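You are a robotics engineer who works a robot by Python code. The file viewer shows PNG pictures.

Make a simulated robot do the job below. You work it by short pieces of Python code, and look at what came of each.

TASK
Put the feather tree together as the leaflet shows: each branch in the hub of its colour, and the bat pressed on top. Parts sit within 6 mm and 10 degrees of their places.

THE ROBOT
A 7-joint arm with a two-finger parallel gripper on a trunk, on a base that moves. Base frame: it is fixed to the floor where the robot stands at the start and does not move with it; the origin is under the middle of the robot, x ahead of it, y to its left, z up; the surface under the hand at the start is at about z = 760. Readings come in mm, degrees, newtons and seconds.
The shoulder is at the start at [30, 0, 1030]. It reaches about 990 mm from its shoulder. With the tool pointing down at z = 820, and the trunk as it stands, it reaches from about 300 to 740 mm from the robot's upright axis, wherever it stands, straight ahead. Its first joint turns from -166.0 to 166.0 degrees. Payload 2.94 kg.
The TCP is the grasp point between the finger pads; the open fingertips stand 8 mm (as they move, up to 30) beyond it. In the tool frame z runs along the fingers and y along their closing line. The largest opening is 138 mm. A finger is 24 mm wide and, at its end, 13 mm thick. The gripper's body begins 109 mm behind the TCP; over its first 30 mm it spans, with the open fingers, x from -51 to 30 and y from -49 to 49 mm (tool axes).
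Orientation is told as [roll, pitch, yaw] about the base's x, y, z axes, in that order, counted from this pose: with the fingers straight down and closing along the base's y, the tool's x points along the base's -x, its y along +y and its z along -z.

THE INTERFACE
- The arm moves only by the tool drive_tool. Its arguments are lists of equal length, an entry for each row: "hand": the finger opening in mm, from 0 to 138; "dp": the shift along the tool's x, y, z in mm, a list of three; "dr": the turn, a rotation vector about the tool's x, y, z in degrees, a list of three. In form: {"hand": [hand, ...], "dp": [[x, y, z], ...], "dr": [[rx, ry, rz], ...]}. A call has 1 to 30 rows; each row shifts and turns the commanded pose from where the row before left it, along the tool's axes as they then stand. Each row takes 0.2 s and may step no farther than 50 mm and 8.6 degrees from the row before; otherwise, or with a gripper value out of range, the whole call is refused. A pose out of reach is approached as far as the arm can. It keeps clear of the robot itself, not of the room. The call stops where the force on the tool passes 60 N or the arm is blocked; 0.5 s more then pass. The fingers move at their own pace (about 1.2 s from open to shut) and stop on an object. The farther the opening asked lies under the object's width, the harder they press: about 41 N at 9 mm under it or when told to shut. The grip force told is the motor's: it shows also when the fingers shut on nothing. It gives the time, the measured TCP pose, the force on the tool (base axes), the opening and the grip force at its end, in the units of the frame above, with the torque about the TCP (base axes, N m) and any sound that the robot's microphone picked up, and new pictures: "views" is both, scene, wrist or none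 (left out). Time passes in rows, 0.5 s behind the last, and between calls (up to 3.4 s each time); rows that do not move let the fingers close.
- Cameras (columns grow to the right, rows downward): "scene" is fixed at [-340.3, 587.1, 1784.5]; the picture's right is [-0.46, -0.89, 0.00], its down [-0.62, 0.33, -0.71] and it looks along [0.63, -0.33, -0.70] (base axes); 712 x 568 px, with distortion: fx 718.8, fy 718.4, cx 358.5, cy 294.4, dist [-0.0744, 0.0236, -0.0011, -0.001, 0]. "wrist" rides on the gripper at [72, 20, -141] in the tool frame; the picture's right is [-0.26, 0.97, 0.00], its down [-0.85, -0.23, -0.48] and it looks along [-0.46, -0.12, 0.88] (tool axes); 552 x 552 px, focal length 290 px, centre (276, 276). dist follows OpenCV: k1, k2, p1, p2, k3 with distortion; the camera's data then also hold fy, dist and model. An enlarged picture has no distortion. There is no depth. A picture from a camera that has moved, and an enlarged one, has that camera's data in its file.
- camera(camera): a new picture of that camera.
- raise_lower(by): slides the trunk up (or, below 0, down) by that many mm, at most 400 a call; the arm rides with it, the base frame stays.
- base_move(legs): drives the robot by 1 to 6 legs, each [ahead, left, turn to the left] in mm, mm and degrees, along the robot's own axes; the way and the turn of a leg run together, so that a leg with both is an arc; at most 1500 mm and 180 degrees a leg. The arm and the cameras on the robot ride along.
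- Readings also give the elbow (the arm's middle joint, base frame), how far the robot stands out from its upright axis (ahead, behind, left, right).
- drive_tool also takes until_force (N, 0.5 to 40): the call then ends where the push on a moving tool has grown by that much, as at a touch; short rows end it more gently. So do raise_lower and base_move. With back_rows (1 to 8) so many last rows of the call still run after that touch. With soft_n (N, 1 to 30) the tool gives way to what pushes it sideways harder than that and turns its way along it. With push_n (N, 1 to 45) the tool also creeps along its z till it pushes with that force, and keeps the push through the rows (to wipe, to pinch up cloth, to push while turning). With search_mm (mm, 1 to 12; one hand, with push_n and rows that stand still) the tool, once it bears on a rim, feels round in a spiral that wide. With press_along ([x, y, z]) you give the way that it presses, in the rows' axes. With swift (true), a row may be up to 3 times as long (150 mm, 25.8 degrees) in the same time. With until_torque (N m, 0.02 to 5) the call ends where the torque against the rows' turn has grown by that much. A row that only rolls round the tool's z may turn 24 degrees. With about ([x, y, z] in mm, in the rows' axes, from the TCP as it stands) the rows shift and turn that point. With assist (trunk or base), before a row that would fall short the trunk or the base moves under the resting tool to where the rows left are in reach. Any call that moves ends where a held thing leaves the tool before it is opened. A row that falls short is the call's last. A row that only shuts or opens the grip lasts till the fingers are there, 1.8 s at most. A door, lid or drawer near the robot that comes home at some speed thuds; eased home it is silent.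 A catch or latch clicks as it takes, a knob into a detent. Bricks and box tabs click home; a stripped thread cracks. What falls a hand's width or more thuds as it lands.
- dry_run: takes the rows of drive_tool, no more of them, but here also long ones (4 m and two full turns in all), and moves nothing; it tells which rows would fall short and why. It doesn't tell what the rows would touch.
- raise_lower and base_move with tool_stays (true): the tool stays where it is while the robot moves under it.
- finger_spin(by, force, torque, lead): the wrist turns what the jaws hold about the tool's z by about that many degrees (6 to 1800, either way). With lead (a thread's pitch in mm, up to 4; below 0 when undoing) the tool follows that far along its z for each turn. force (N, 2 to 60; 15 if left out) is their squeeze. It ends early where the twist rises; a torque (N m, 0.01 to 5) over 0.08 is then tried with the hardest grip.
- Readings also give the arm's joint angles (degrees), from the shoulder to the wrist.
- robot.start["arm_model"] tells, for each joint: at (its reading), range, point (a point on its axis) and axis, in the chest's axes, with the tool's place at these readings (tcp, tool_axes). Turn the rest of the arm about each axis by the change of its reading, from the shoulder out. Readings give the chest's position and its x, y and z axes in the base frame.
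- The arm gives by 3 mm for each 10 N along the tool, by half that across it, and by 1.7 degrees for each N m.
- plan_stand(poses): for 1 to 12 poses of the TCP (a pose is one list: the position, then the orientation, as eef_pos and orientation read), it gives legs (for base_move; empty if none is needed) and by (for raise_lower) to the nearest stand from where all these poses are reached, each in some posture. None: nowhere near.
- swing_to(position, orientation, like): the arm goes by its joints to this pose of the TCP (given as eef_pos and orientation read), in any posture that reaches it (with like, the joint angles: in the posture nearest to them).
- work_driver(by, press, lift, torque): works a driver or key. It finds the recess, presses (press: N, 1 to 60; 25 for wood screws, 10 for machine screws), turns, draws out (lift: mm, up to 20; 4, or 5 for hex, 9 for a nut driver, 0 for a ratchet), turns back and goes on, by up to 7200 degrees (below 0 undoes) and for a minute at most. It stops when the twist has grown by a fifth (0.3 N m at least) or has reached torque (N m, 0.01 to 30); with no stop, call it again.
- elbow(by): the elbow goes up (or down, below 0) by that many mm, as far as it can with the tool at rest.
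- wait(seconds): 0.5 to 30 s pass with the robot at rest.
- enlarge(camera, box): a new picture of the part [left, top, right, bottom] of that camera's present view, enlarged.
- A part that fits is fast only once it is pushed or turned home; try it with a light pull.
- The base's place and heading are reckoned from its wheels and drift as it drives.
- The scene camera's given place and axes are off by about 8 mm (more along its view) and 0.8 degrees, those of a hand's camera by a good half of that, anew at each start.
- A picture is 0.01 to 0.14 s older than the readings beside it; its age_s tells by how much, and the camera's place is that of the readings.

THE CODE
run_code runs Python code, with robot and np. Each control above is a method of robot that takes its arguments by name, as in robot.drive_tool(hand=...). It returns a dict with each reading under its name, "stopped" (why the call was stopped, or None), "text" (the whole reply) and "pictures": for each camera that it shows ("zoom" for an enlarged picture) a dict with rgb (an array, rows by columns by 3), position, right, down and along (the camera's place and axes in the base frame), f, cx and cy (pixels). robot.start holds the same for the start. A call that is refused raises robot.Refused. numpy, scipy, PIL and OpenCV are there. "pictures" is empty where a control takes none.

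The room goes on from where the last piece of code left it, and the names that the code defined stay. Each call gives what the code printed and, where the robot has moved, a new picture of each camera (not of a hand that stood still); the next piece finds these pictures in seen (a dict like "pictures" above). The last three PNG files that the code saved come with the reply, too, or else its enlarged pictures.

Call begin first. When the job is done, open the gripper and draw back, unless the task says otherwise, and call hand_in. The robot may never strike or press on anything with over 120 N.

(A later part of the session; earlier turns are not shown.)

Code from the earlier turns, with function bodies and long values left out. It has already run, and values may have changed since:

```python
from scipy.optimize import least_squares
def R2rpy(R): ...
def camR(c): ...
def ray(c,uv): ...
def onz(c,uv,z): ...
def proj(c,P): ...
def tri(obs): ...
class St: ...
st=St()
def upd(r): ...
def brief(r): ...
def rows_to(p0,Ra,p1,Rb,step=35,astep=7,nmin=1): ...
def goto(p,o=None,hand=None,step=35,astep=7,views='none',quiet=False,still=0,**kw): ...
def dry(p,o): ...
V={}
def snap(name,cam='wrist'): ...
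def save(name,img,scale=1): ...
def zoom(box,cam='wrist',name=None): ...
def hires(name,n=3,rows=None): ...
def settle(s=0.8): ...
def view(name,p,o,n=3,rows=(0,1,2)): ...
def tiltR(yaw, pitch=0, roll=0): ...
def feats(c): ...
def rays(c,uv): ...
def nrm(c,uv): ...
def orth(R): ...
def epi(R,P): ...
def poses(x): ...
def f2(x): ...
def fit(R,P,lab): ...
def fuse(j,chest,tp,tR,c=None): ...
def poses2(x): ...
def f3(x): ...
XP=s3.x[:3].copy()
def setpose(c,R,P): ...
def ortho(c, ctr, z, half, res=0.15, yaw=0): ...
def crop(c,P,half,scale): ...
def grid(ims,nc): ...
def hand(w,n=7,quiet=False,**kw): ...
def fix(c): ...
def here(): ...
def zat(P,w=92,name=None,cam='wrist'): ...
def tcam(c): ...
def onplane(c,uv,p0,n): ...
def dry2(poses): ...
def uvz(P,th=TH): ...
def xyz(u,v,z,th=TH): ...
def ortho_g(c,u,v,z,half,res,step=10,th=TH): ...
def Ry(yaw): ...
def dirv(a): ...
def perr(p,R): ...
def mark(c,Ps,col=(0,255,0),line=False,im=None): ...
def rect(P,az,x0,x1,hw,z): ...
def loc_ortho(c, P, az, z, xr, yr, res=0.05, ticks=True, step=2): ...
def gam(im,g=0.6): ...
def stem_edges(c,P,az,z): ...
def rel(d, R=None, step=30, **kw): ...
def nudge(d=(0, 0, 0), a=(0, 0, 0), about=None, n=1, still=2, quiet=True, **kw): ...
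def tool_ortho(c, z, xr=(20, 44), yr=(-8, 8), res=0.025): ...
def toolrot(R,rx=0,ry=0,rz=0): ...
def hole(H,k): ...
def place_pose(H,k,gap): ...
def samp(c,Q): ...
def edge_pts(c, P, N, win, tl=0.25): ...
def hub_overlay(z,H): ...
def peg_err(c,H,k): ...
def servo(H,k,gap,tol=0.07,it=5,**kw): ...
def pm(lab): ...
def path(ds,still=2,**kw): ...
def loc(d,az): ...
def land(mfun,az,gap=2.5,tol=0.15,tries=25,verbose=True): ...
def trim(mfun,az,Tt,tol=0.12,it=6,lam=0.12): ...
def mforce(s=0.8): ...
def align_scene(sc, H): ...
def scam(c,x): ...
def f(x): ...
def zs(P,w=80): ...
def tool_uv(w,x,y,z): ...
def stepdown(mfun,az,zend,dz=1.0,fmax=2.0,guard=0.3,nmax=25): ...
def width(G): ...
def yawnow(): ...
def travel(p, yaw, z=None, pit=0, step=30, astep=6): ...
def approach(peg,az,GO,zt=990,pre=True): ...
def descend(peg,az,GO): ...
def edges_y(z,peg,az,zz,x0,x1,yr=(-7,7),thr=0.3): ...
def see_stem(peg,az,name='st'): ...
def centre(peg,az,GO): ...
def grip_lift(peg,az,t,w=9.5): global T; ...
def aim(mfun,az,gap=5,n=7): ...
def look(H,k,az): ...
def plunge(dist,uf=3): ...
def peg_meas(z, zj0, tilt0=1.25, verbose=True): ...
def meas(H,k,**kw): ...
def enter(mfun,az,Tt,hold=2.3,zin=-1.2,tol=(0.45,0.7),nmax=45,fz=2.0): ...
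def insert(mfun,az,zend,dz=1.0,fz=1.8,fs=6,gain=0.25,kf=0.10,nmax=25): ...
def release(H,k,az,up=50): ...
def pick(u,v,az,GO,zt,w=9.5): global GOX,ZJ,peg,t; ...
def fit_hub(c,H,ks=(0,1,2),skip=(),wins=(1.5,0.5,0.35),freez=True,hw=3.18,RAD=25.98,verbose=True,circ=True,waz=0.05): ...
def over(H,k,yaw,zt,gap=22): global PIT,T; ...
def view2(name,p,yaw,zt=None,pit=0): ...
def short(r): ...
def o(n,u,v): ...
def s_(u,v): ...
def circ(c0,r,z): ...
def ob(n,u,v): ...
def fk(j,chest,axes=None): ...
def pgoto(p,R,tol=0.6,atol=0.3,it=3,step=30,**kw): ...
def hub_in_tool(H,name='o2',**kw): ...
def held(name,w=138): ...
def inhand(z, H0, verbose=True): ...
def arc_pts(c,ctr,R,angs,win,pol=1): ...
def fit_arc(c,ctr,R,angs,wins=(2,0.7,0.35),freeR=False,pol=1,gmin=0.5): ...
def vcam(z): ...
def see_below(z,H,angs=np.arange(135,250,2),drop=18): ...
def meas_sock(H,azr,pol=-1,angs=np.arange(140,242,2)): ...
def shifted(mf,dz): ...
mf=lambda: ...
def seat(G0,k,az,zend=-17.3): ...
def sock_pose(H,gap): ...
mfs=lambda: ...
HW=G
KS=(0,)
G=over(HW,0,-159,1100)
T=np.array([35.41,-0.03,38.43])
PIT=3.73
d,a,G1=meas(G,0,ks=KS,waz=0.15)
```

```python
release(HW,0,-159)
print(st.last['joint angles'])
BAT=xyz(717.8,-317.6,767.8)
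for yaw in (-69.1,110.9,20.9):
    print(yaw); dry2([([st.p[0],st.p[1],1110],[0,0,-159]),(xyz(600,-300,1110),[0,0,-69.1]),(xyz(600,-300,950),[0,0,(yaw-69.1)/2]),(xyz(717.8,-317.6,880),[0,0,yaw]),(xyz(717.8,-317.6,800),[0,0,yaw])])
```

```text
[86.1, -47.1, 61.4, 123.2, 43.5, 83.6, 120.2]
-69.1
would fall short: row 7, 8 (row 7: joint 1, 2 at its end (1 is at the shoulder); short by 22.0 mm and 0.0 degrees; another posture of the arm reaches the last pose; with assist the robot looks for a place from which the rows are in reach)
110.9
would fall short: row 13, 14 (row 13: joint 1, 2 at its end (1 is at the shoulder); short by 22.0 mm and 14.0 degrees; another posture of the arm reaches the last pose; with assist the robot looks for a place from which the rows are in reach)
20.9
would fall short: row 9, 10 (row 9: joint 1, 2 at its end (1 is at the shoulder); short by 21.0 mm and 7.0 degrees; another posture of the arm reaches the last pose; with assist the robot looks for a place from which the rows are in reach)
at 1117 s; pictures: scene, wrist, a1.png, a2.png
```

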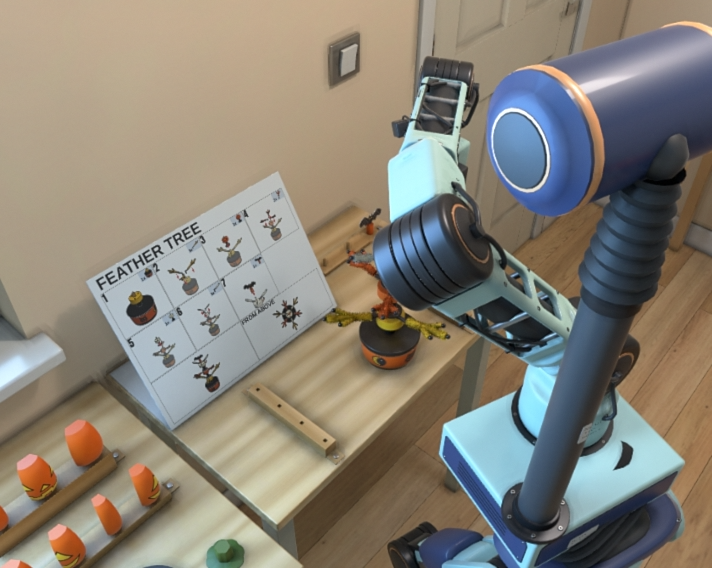

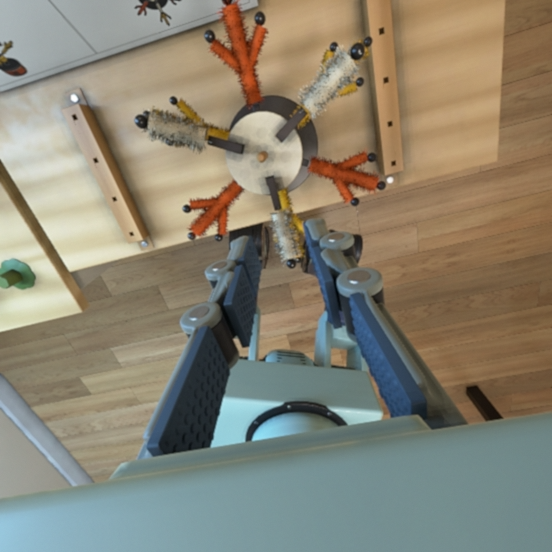

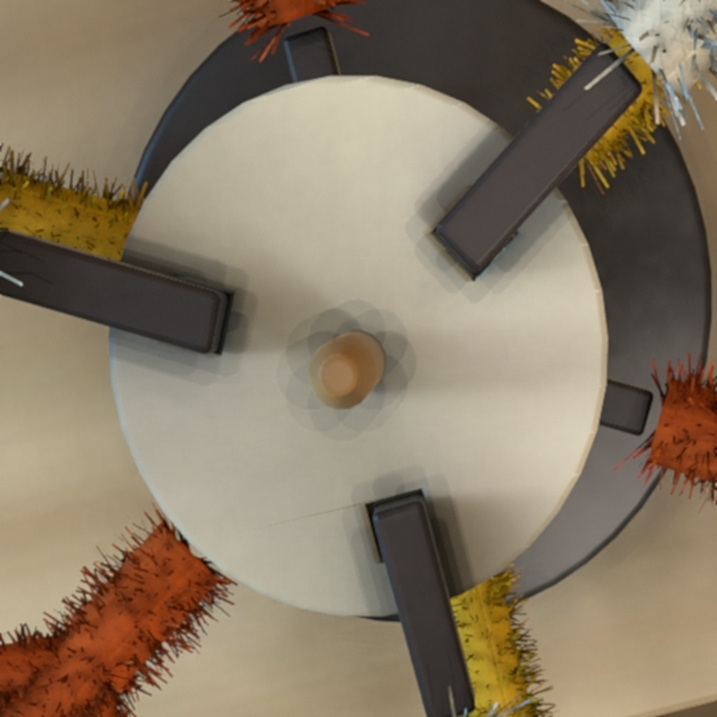

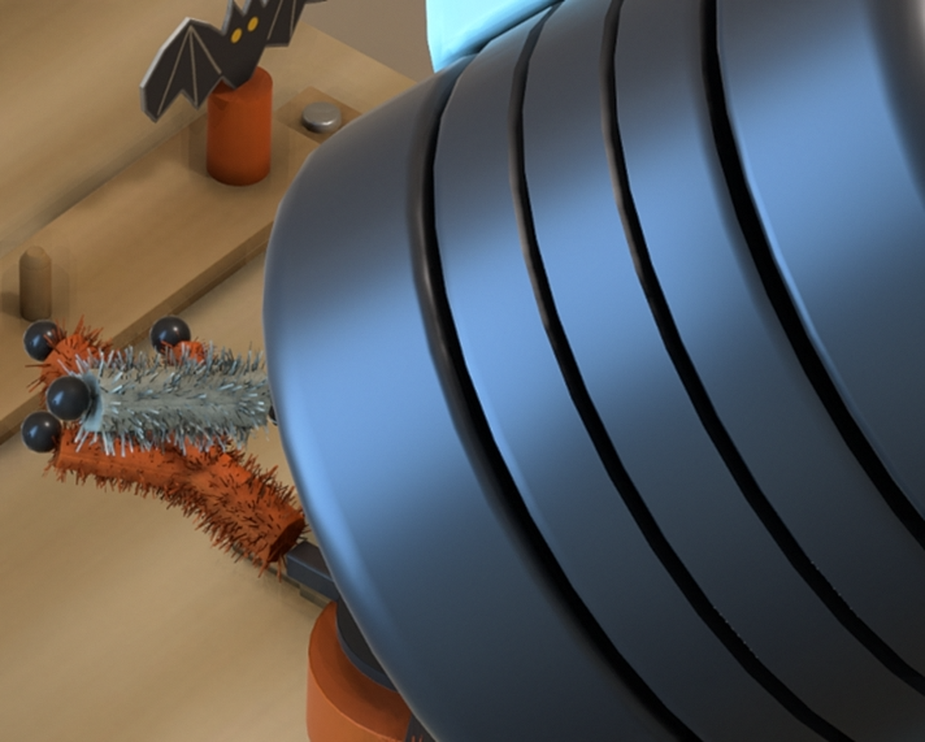

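```python
r=goto([st.p[0],st.p[1],1110],step=20,quiet=True); settle(0.6); here()
tail=[(xyz(600,-300,950),[0,0,-69.1]),(xyz(717.8,-317.6,880),[0,0,-69.1]),(xyz(717.8,-317.6,800),[0,0,-69.1])]
dry2([(xyz(398,-265,1110),[0,0,-69.1]),(xyz(398,-300,950),[0,0,-69.1])]+tail)
print(st.last['joint angles'], st.last['elbow'])
for j in robot.start['arm_model']['joints'] if 'joints' in robot.start['arm_model'] else []: print(j)
```

```text
would fall short: row 8, 9 (row 8: joint 1, 2 at its end (1 is at the shoulder); short by 21.0 mm and 0.0 degrees; another posture of the arm reaches the last pose; with assist the robot looks for a place from which the rows are in reach)
[85.5, -45.9, 58.3, 118.8, 40.8, 87.8, 121.7] [93.1, 269.0, 1354.5]
at 1118 s; pictures: scene, wrist
```

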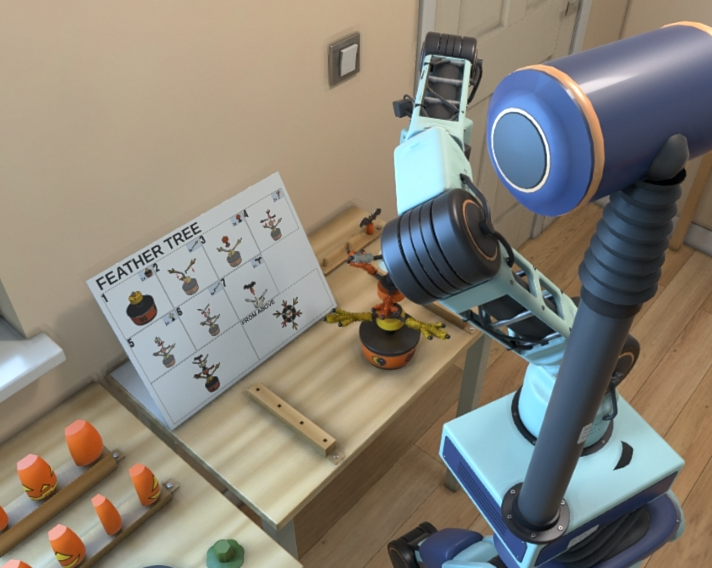

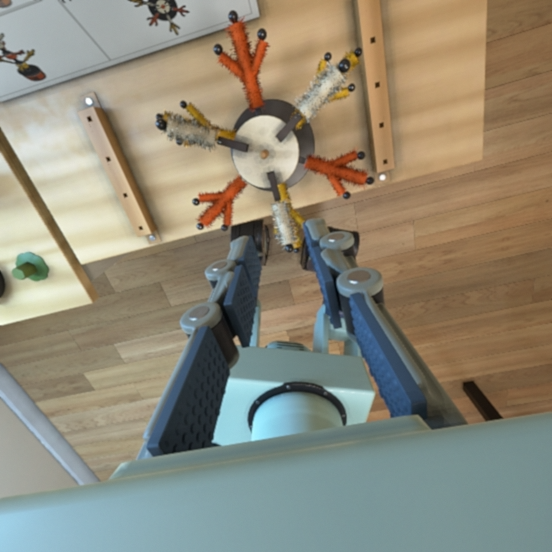

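```python
travel(xyz(430,-270,1170),-69.1,z=1170)
print(st.last['elbow'])
try:
    r=robot.swing_to(position=list(map(float,xyz(440,-280,1170))),orientation=[0,0,-69.1],like=[20,15,20,95,-8,80,70])
    upd(r); print(r['text']); settle(); here()
except robot.Refused as e: print('refused',e)
```

```text
pgoto it 0 err [-0.6   0.04  0.13] [-0.23 -0.08 -0.2 ] F [0.4, 0.4, -0.1] j [138.3, -16.8, 107.7, 88.8, 16.2, 86.3, 37.9]
[193.6, 71.4, 1431.8]
time: 1129.1
eef_pos: [511.6, -104.8, 1169.6]
orientation: [0.0, 0.0, -69.3]
contact_force: [-0.7, -0.6, -0.7]
wrist_torque: [-0.02, -0.02, -0.04]
opening: 31.6
gripper_force: 0.2
joint angles: [36.6, 10.0, 23.6, 86.0, -4.1, 84.8, 56.3]
elbow: [170.3, -21.6, 1437.2]
trunk travel left (down, up): [-311.0, 143.0]
robot x, y, heading: [58.4, 21.4, -0.0]
stands out: [510.0, 283.0, 283.0, 283.0]
chest position: [55.3, 22.2, 1091.4]
chest axes: [[1.0, 0.0003, 0.0], [-0.0003, 1.0, -0.0001], [0.0, 0.0001, 1.0]]
at 1130 s; pictures: scene, wrist
```

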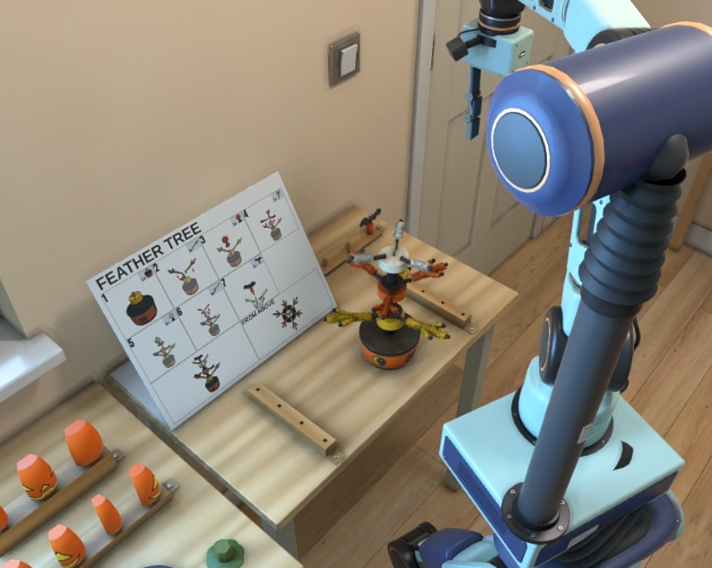

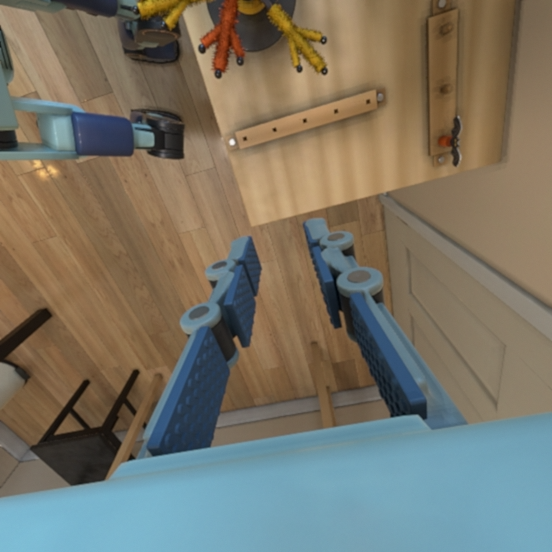

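```python
st.yaw=-69.1
for yaw in (-69.1,110.9,20.9):
    print(yaw); dry2([(xyz(600,-300,1000),[0,0,-69.1]),(xyz(600,-300,950),[0,0,(yaw-69.1)/2]),(xyz(717.8,-317.6,880),[0,0,yaw]),(xyz(717.8,-317.6,800),[0,0,yaw])])
r=robot.enlarge(camera='scene',box=[225,265,290,325]); save('a1',r['pictures']['zoom']['rgb'],1.3)
r=robot.enlarge(camera='scene',box=[180,340,240,400]); save('a2',r['pictures']['zoom']['rgb'],1.3)
save('a3',zs(BAT+[0,0,30],60)['rgb'],1.3)
```

```text
-69.1
every row is in reach
110.9
every row is in reach
20.9
every row is in reach
at 1130 s; pictures: scene, wrist, a1.png, a2.png, a3.png
```

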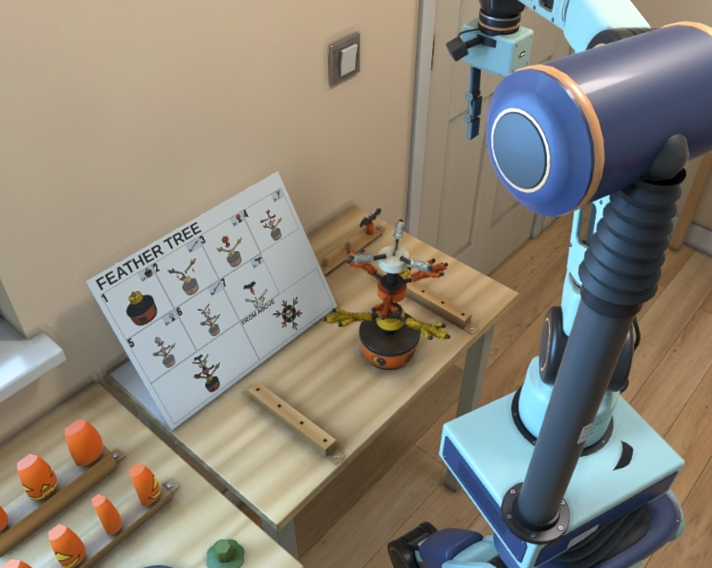

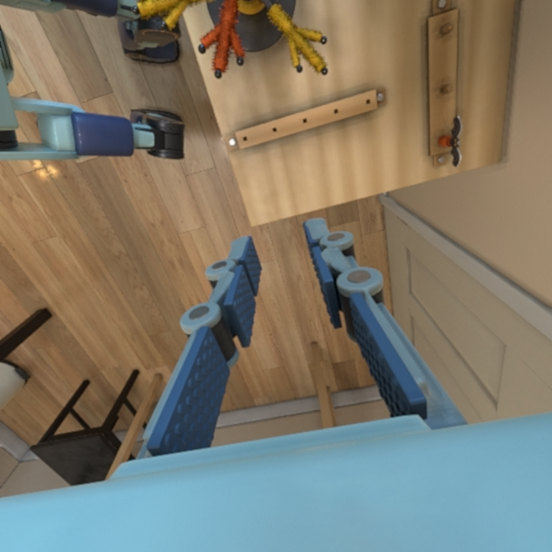

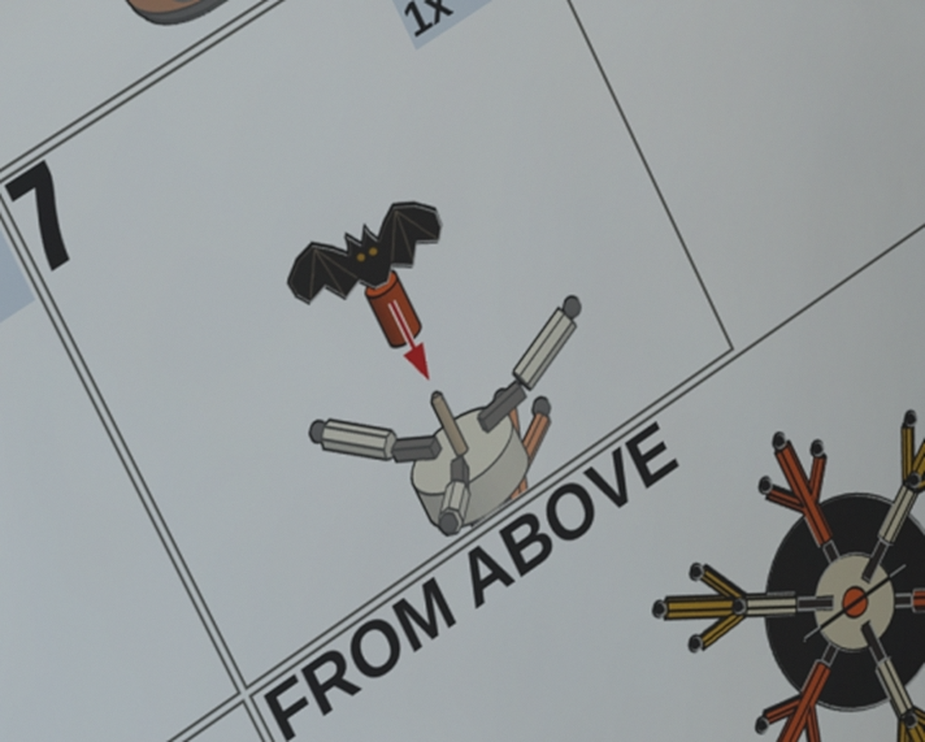

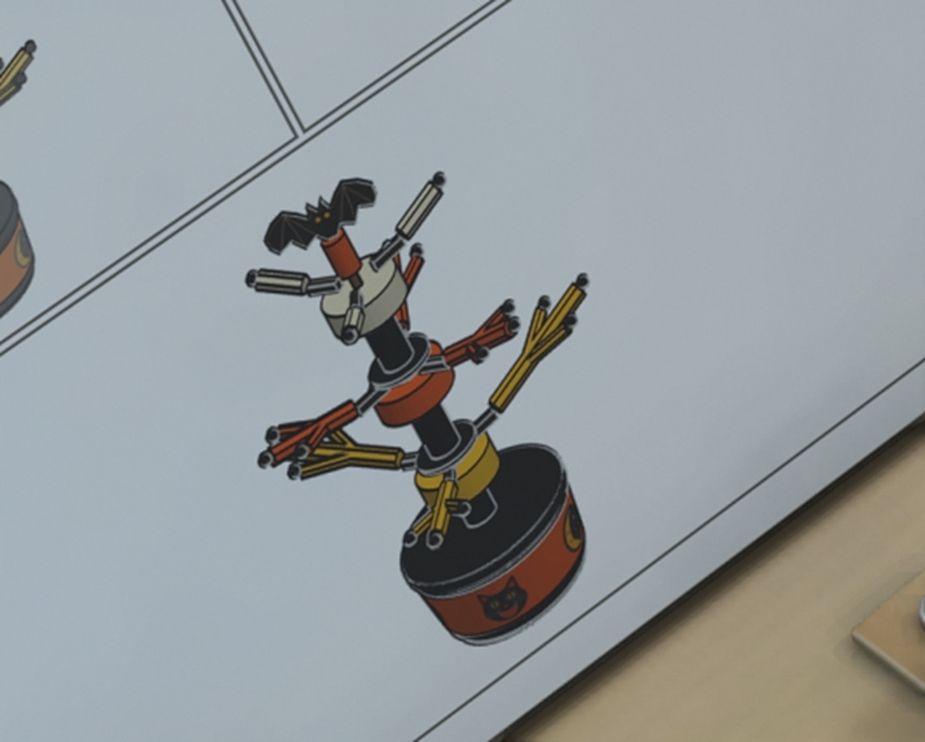

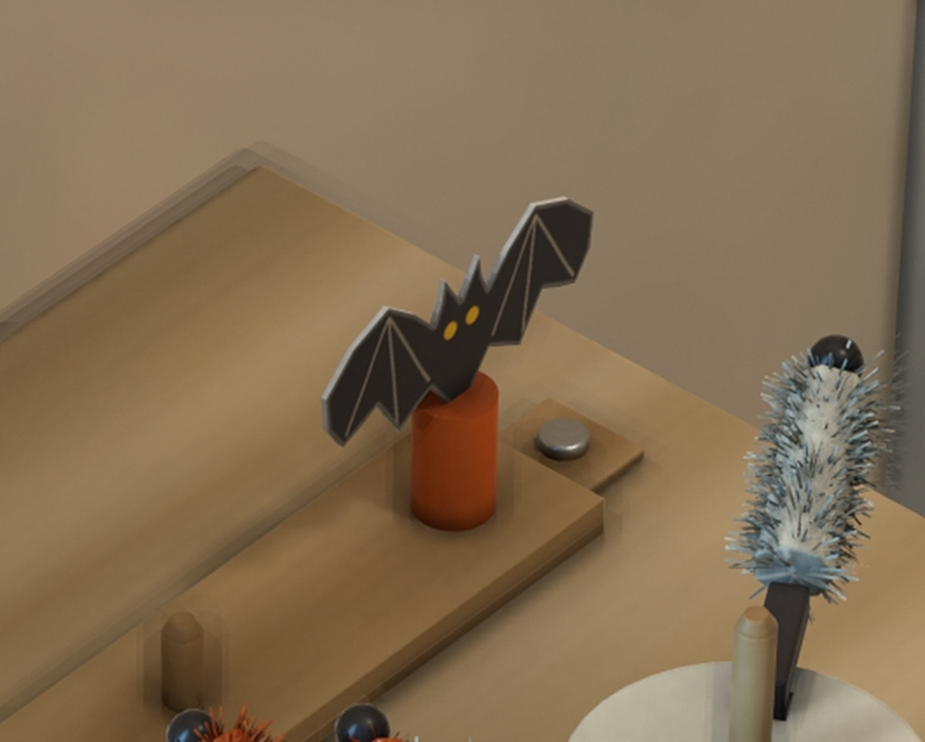

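```python
hand(50,4,quiet=True)
Rb=Ry(-69.1)
r=goto(xyz(600,-310,1000),Rb,step=25,quiet=True); assert not r['stopped']
r=goto(xyz(680,-330,890),Rb,step=20,quiet=True); assert not r['stopped']
settle(); here()
zb1=zat(BAT+[0,0,25],130,'b1'); save('a1',zb1['rgb'],1.5)
pgoto(xyz(717.8,-317.6,870),Rb,it=1,step=15)
zb2=zat(BAT+[0,0,25],130,'b2'); save('a2',zb2['rgb'],1.5)
```

```text
pgoto it 0 err [ 2.14 -0.77  0.17] [-0.03 -0.07  0.11] F [0.4, 0.3, 0.0] j [9.5, 70.5, 16.7, 32.5, -16.0, 78.3, 68.8]
at 1138 s; pictures: scene, wrist, a1.png, a2.png
```

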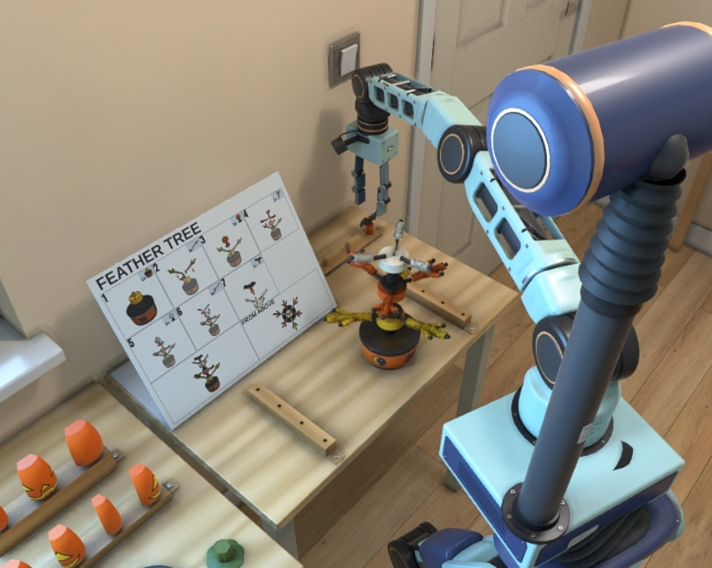

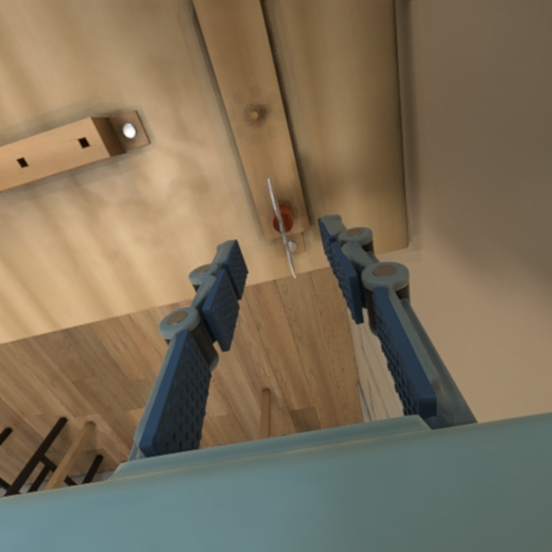

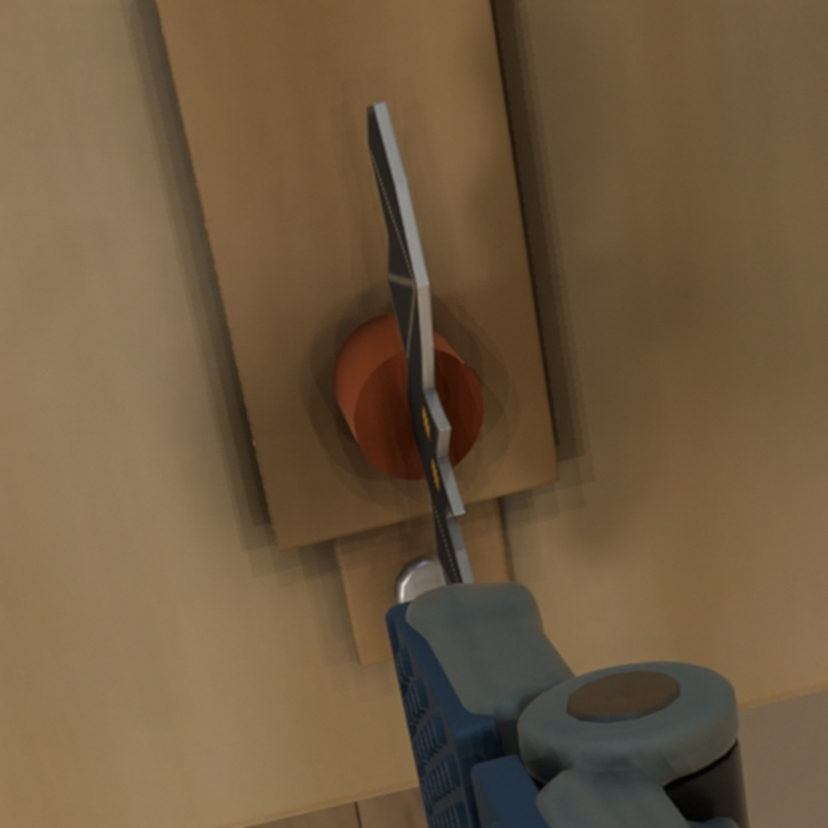

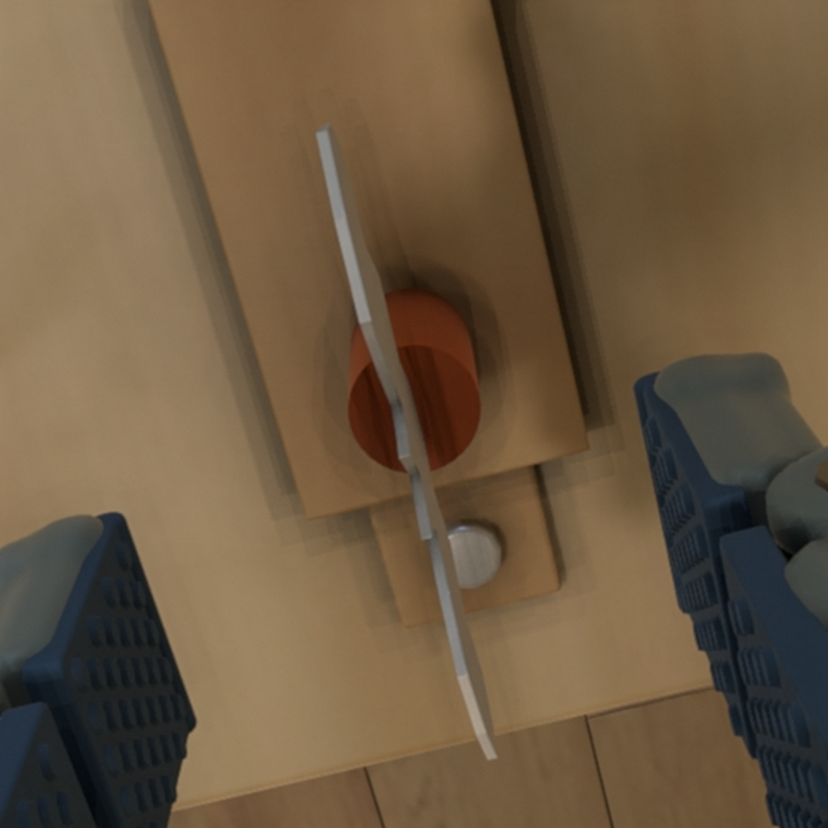

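```python
def fit_circle_gen(c,ctr,R,angs,wins=(2,0.8,0.4),freeR=True):
    ctr=np.array(ctr,float)
    for win in wins:
        N=np.array([dirv(a) for a in angs]); P=ctr+N*R
        E,g=edge_pts(c,P,N,win); w=(g>0.5)*1.0
        f=lambda x: np.r_[(np.linalg.norm(E[:,:2]-ctr[:2]-x[:2],axis=1)-R-x[2])*w,np.full(10,x[2]*(1e-4 if freeR else 3))]
        s=least_squares(f,np.zeros(3),loss='cauchy',f_scale=max(0.05,win/8)); ctr=ctr+[s.x[0],s.x[1],0]; R+=s.x[2]
    return ctr,R,np.median(np.abs(s.fun[:-10]))
angs=[a-69.1 for a in range(0,360,5) if 25<a%180<155]
for zt in (792,794,796):
    for c in (zb1,zb2):
        ct,R_,m=fit_circle_gen(c,xyz(717.8,-317.6,zt),8,angs); print(zt,uvz(ct),round(R_,2),round(m,3))
ims=[]
for c in (zb1,zb2):
    ct,R_,m=fit_circle_gen(c,xyz(717.8,-317.6,794),8,angs)
    im=mark(c,circ(ct,R_,794),line=True); im=mark(c,circ(ct,R_,767.8),line=True,im=im,col=(0,255,255)); ims.append(im[170:350,190:360])
save('a1',np.hstack(ims),3)
```

```text
792 [ 718.08 -317.69  792.  ] 8.05 0.026
792 [ 717.57 -317.71  792.  ] 8.04 0.023
794 [ 717.89 -317.21  794.  ] 7.98 0.026
794 [ 717.7  -317.06  794.  ] 7.97 0.022
796 [ 717.69 -316.73  796.  ] 7.91 0.026
796 [ 717.83 -316.41  796.  ] 7.9 0.023
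at 1138 s; pictures: a1.png
```

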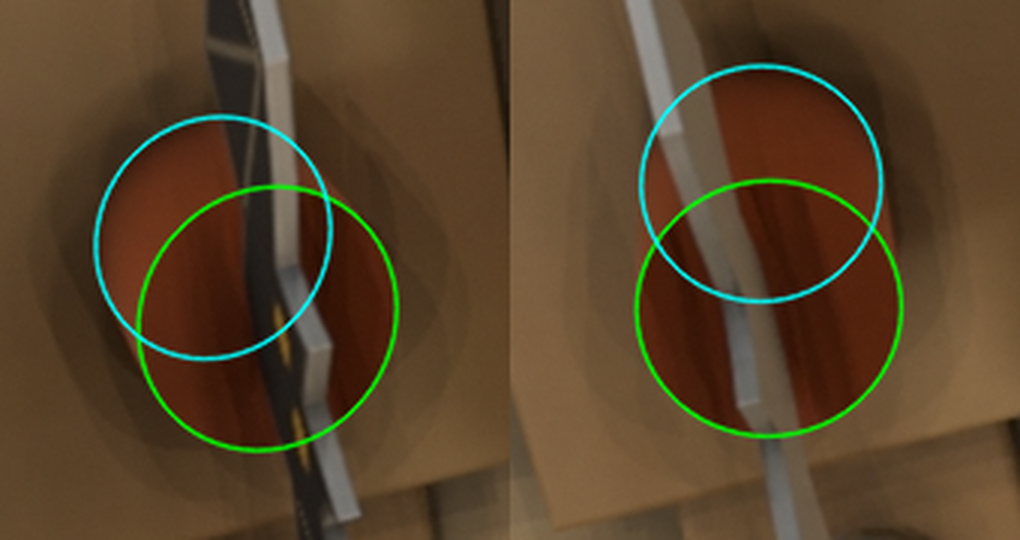

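```python
SL=xyz(717.75,-317.25,793.6)
hand(36,4,quiet=True)
r=goto(SL+[0,0,40],Rb,step=8,until_force=4,quiet=True); assert not r['stopped']; settle(); here()
def see_sleeve(SL):
    z=zat(SL+[0,0,-8],92,'sl')
    ct,R_,m=fit_circle_gen(z,SL,8,angs,wins=(2.5,0.8,0.4))
    t=z['tR'].T@(ct-z['tp']); print('sleeve',uvz(ct),'R %.2f med %.3f'%(R_,m),'in tool',t)
    return ct,t,z
SL,t,z=see_sleeve(SL)
r=goto(SL+[0,0,8.5],Rb,step=5,until_force=4,quiet=True); assert not r['stopped']; settle(); here()
SL,t,z=see_sleeve(SL)
im=mark(z,circ(SL,8,SL[2]),line=True); im=mark(z,circ(SL,8,SL[2]-26),line=True,im=im,col=(0,255,255)); save('a1',im,1.5)
save('a2',zs(SL,70)['rgb'],1.2); print(st.last['orientation'])
```

```text
sleeve [ 717.32 -317.67  793.6 ] R 8.01 med 0.004 in tool [ 1.69 -1.54 40.24]
sleeve [ 717.77 -317.29  793.6 ] R 8.02 med 0.017 in tool [ 2.06 -1.61  8.93]
[0.2, -0.2, -68.8]
at 1145 s; pictures: scene, wrist, a1.png, a2.png
```

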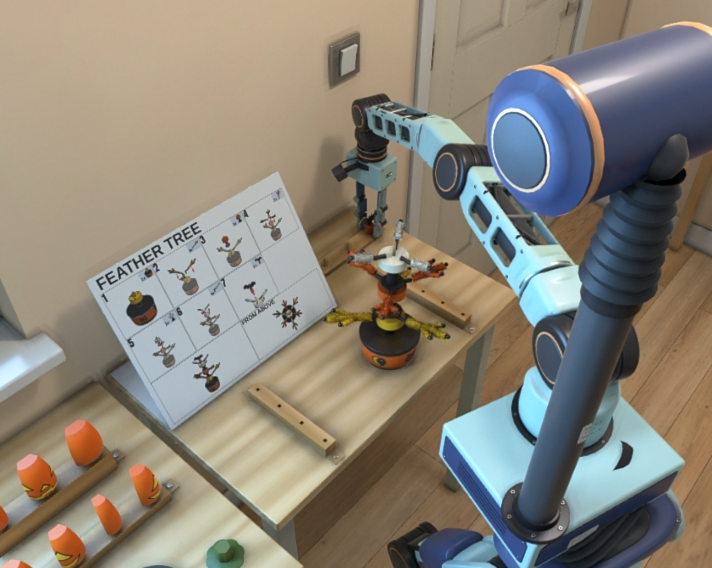

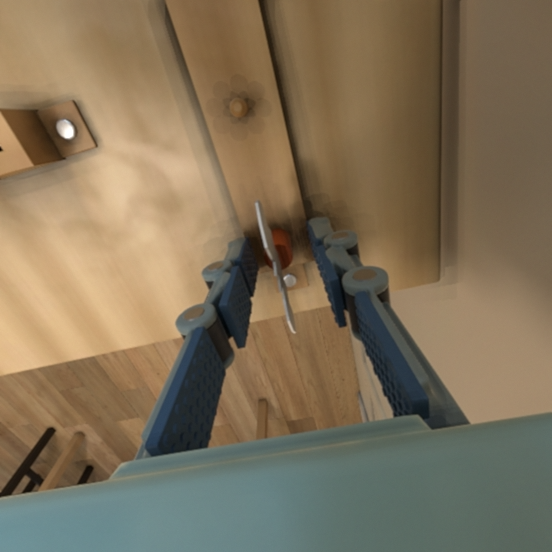

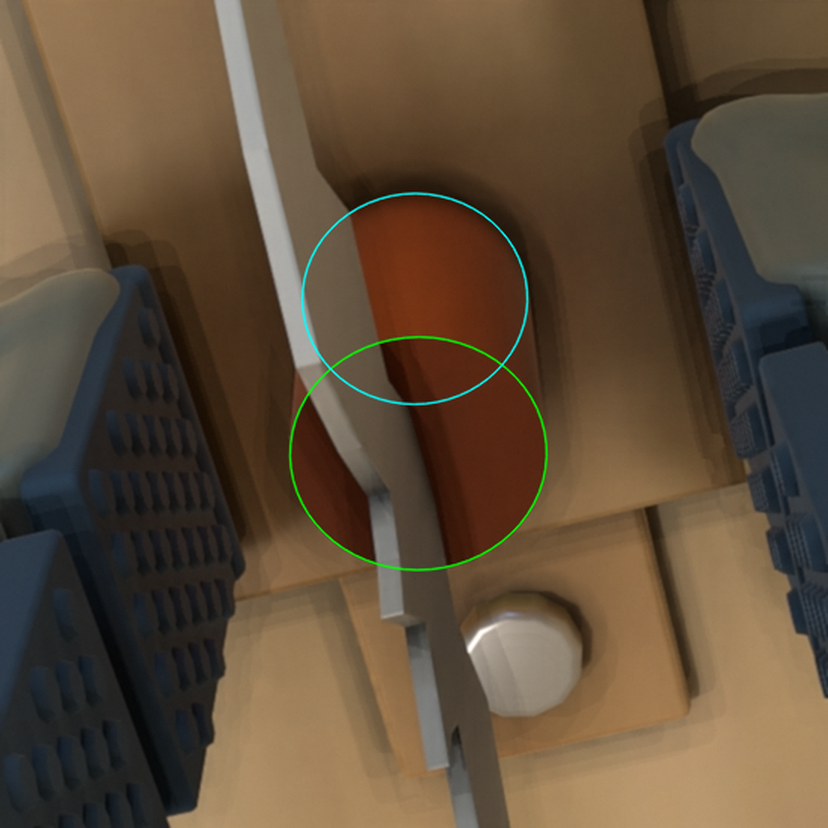

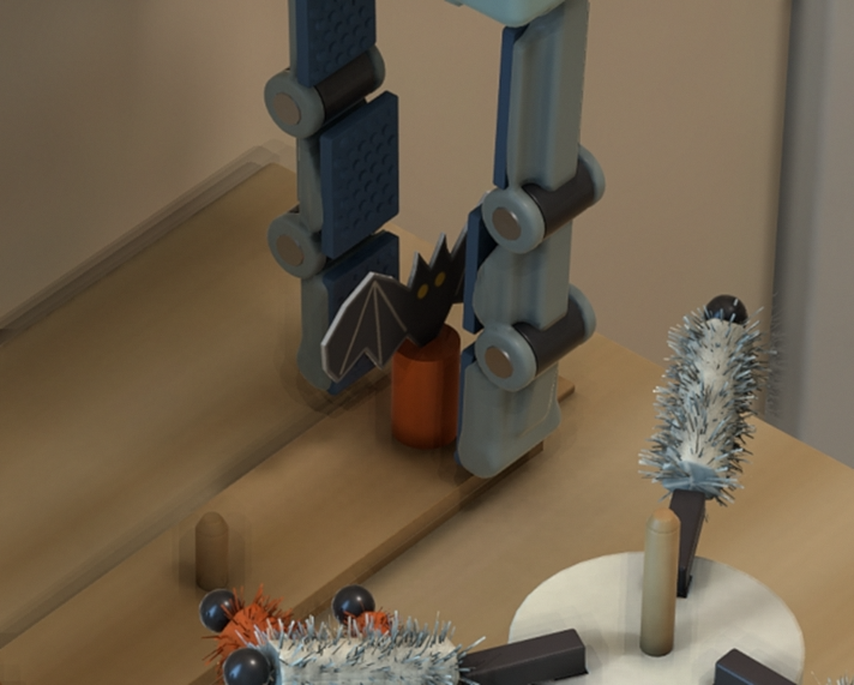

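```python
for i in range(6):
    if abs(t[1])<0.45 and abs(t[0])<0.9: break
    nudge(st.R@np.array([t[0],t[1],0])*0.8,still=1); settle(0.6); SL,t,z=see_sleeve(SL)
z_pre=z; t_pre=t.copy()
hand(21,4,quiet=True)
hand(15,5,quiet=True); r=settle(1.0); print('open',r['opening'],'gf',r['gripper_force'],'F',r['mean force'])
z=zat(SL+[0,0,-8],92,'sl2')
save('a1',np.hstack([tool_ortho(z_pre,t[2],xr=(-12,20),yr=(-12,12),res=0.05),tool_ortho(z,t[2],xr=(-12,20),yr=(-12,12),res=0.05)]))
```

```text
sleeve [ 717.02 -317.73  793.6 ] R 8.06 med 0.015 in tool [ 0.24 -0.28  9.64]
open 16.0 gf 4.3 F [-0.03, -0.28, 0.12]
at 1149 s; pictures: scene, wrist, a1.png
```

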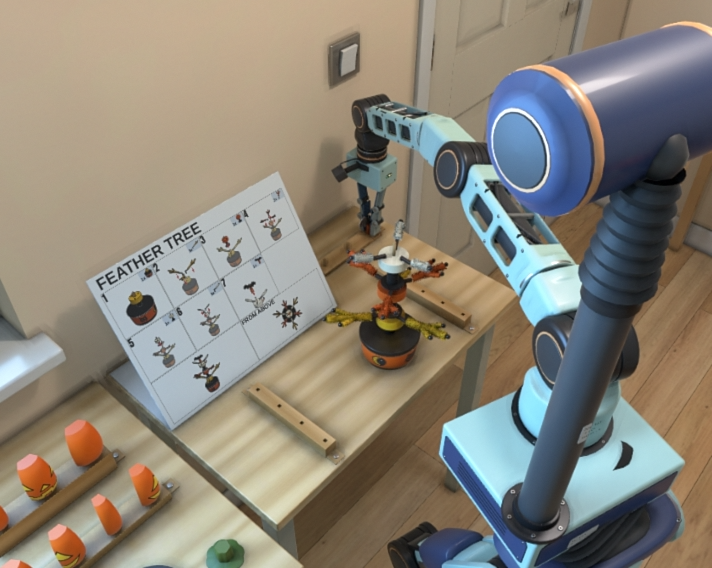

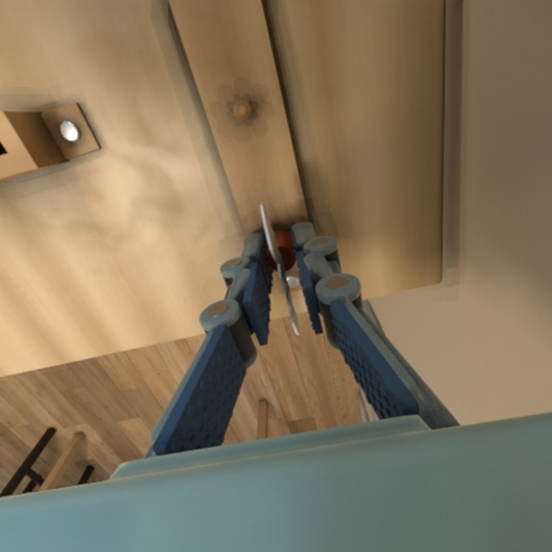

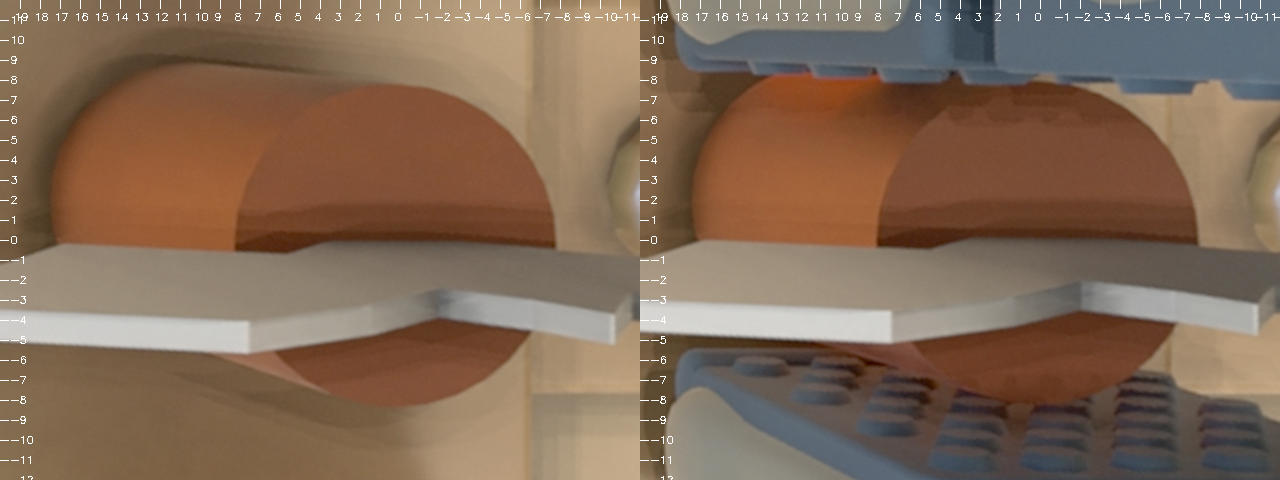

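```python
hand(12,5,quiet=True); r=settle(1.0); print('open',r['opening'],'gf',r['gripper_force'],'F',r['mean force'])
assert r['opening']>15
r=nudge((0,0,26),n=13,until_force=6,still=0,quiet=False)
r2=settle(1.0); print(r2['mean force'], uvz(st.p))
z=zat(st.p+st.R@[0,0,18],92,'sl3')
save('a1',np.hstack([tool_ortho(V['sl2'],t[2],xr=(-12,20),yr=(-12,12),res=0.05),tool_ortho(z,t[2],xr=(-12,20),yr=(-12,12),res=0.05)]))
save('a2',zs(SL,70)['rgb'],1.2)
```

```text
open 16.0 gf 14.2 F [0.08, 0.07, -0.06]
t 1154.7 pos [782.1, -39.7, 829.1] ori [0.0, -0.2, -68.9] F [0.0, 0.2, 0.8] T [-0.01, -0.02, 0.01] open 16.0 gf 14.5 stopped None
   > joints allow a turn about the tool's z of: [110.0, -250.0]
[0.01, -0.05, 0.14] [ 715.87 -317.21  828.8 ]
at 1156 s; pictures: scene, wrist, a1.png, a2.png
```

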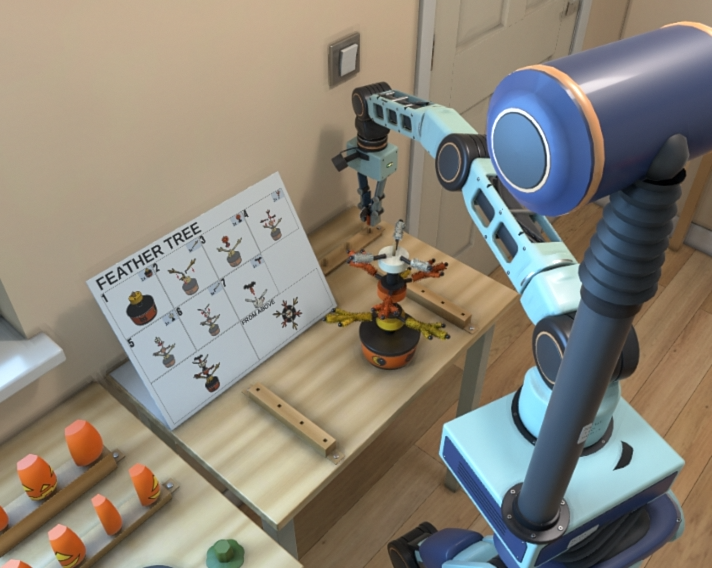

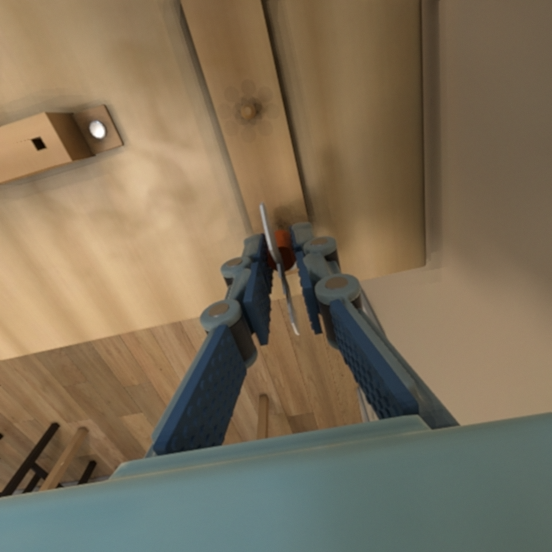

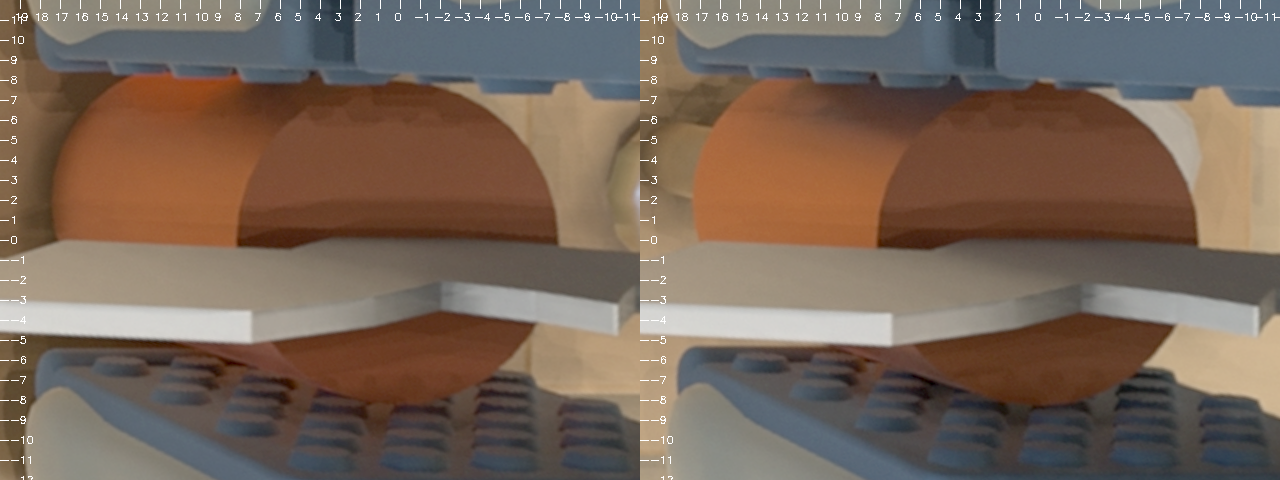

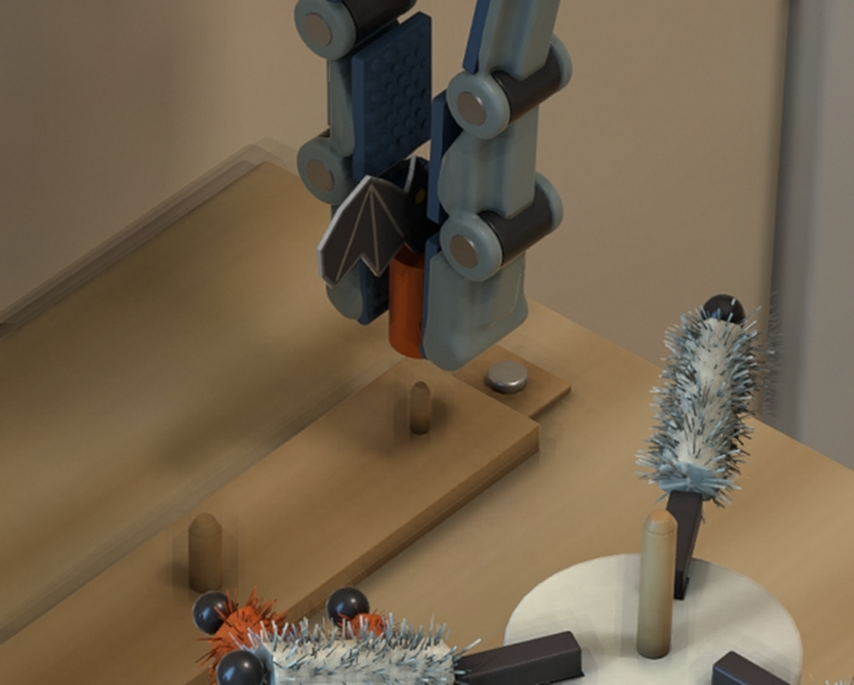

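```python
def sleeve_in_tool(z,zt=9.7):
    c=tcam(z)
    a_top=list(range(10,62,4))+list(range(118,172,4))+list(range(225,260,4))+list(range(285,310,4))
    ct,R_,m=fit_circle_gen(c,[0.1,0,zt],8,a_top,wins=(1,0.5,0.3)); 
    zt2=XP[2]+(zt-XP[2])*8/R_
    ct,R2,m=fit_circle_gen(c,ct,8,a_top,wins=(0.5,0.3),freeR=False)
    cb,Rb_,mb=fit_circle_gen(c,[ct[0],ct[1],zt+26],8,list(range(-14,46,3)),wins=(0.8,0.4,0.3),freeR=False)
    print('top',ct,'R %.2f (z %.1f) med %.3f'%(R_,zt2,m),'bottom',cb,'%.3f'%mb); return ct,cb
ct,cb=sleeve_in_tool(V['sl3'])
TB=np.array([0.1,0.0,35.7])
for q in (xyz(690,-315,890),xyz(600,-300,1000),xyz(560,-280,1125)):
    r=goto(q,Rb,step=20,quiet=True); assert not r['stopped']
PIN=np.array([454.4,98.25,1035.2])
r=goto([PIN[0],PIN[1],1125],Rb,step=20,quiet=True); assert not r['stopped']; settle(); here()
pgoto(PIN+[0,0,25]-Rb@TB,Rb,it=1,step=10)
z=zat(PIN+[0,0,-12],120,'pin'); save('a1',z['rgb'],1.5)
save('a2',zs(PIN,70)['rgb'],1.2)
```

```text
top [ 0.09 -0.15  9.7 ] R 8.08 (z 8.2) med 0.021 bottom [ 0.37 -0.21 35.7 ] 0.004
pgoto it 0 err [-0.58 -1.31 -0.13] [0.23 0.07 0.28] F [0.0, 0.3, -0.4] j [0.8, 0.2, 12.9, 109.1, -0.3, 70.7, 81.6]
at 1167 s; pictures: scene, wrist, a1.png, a2.png
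```

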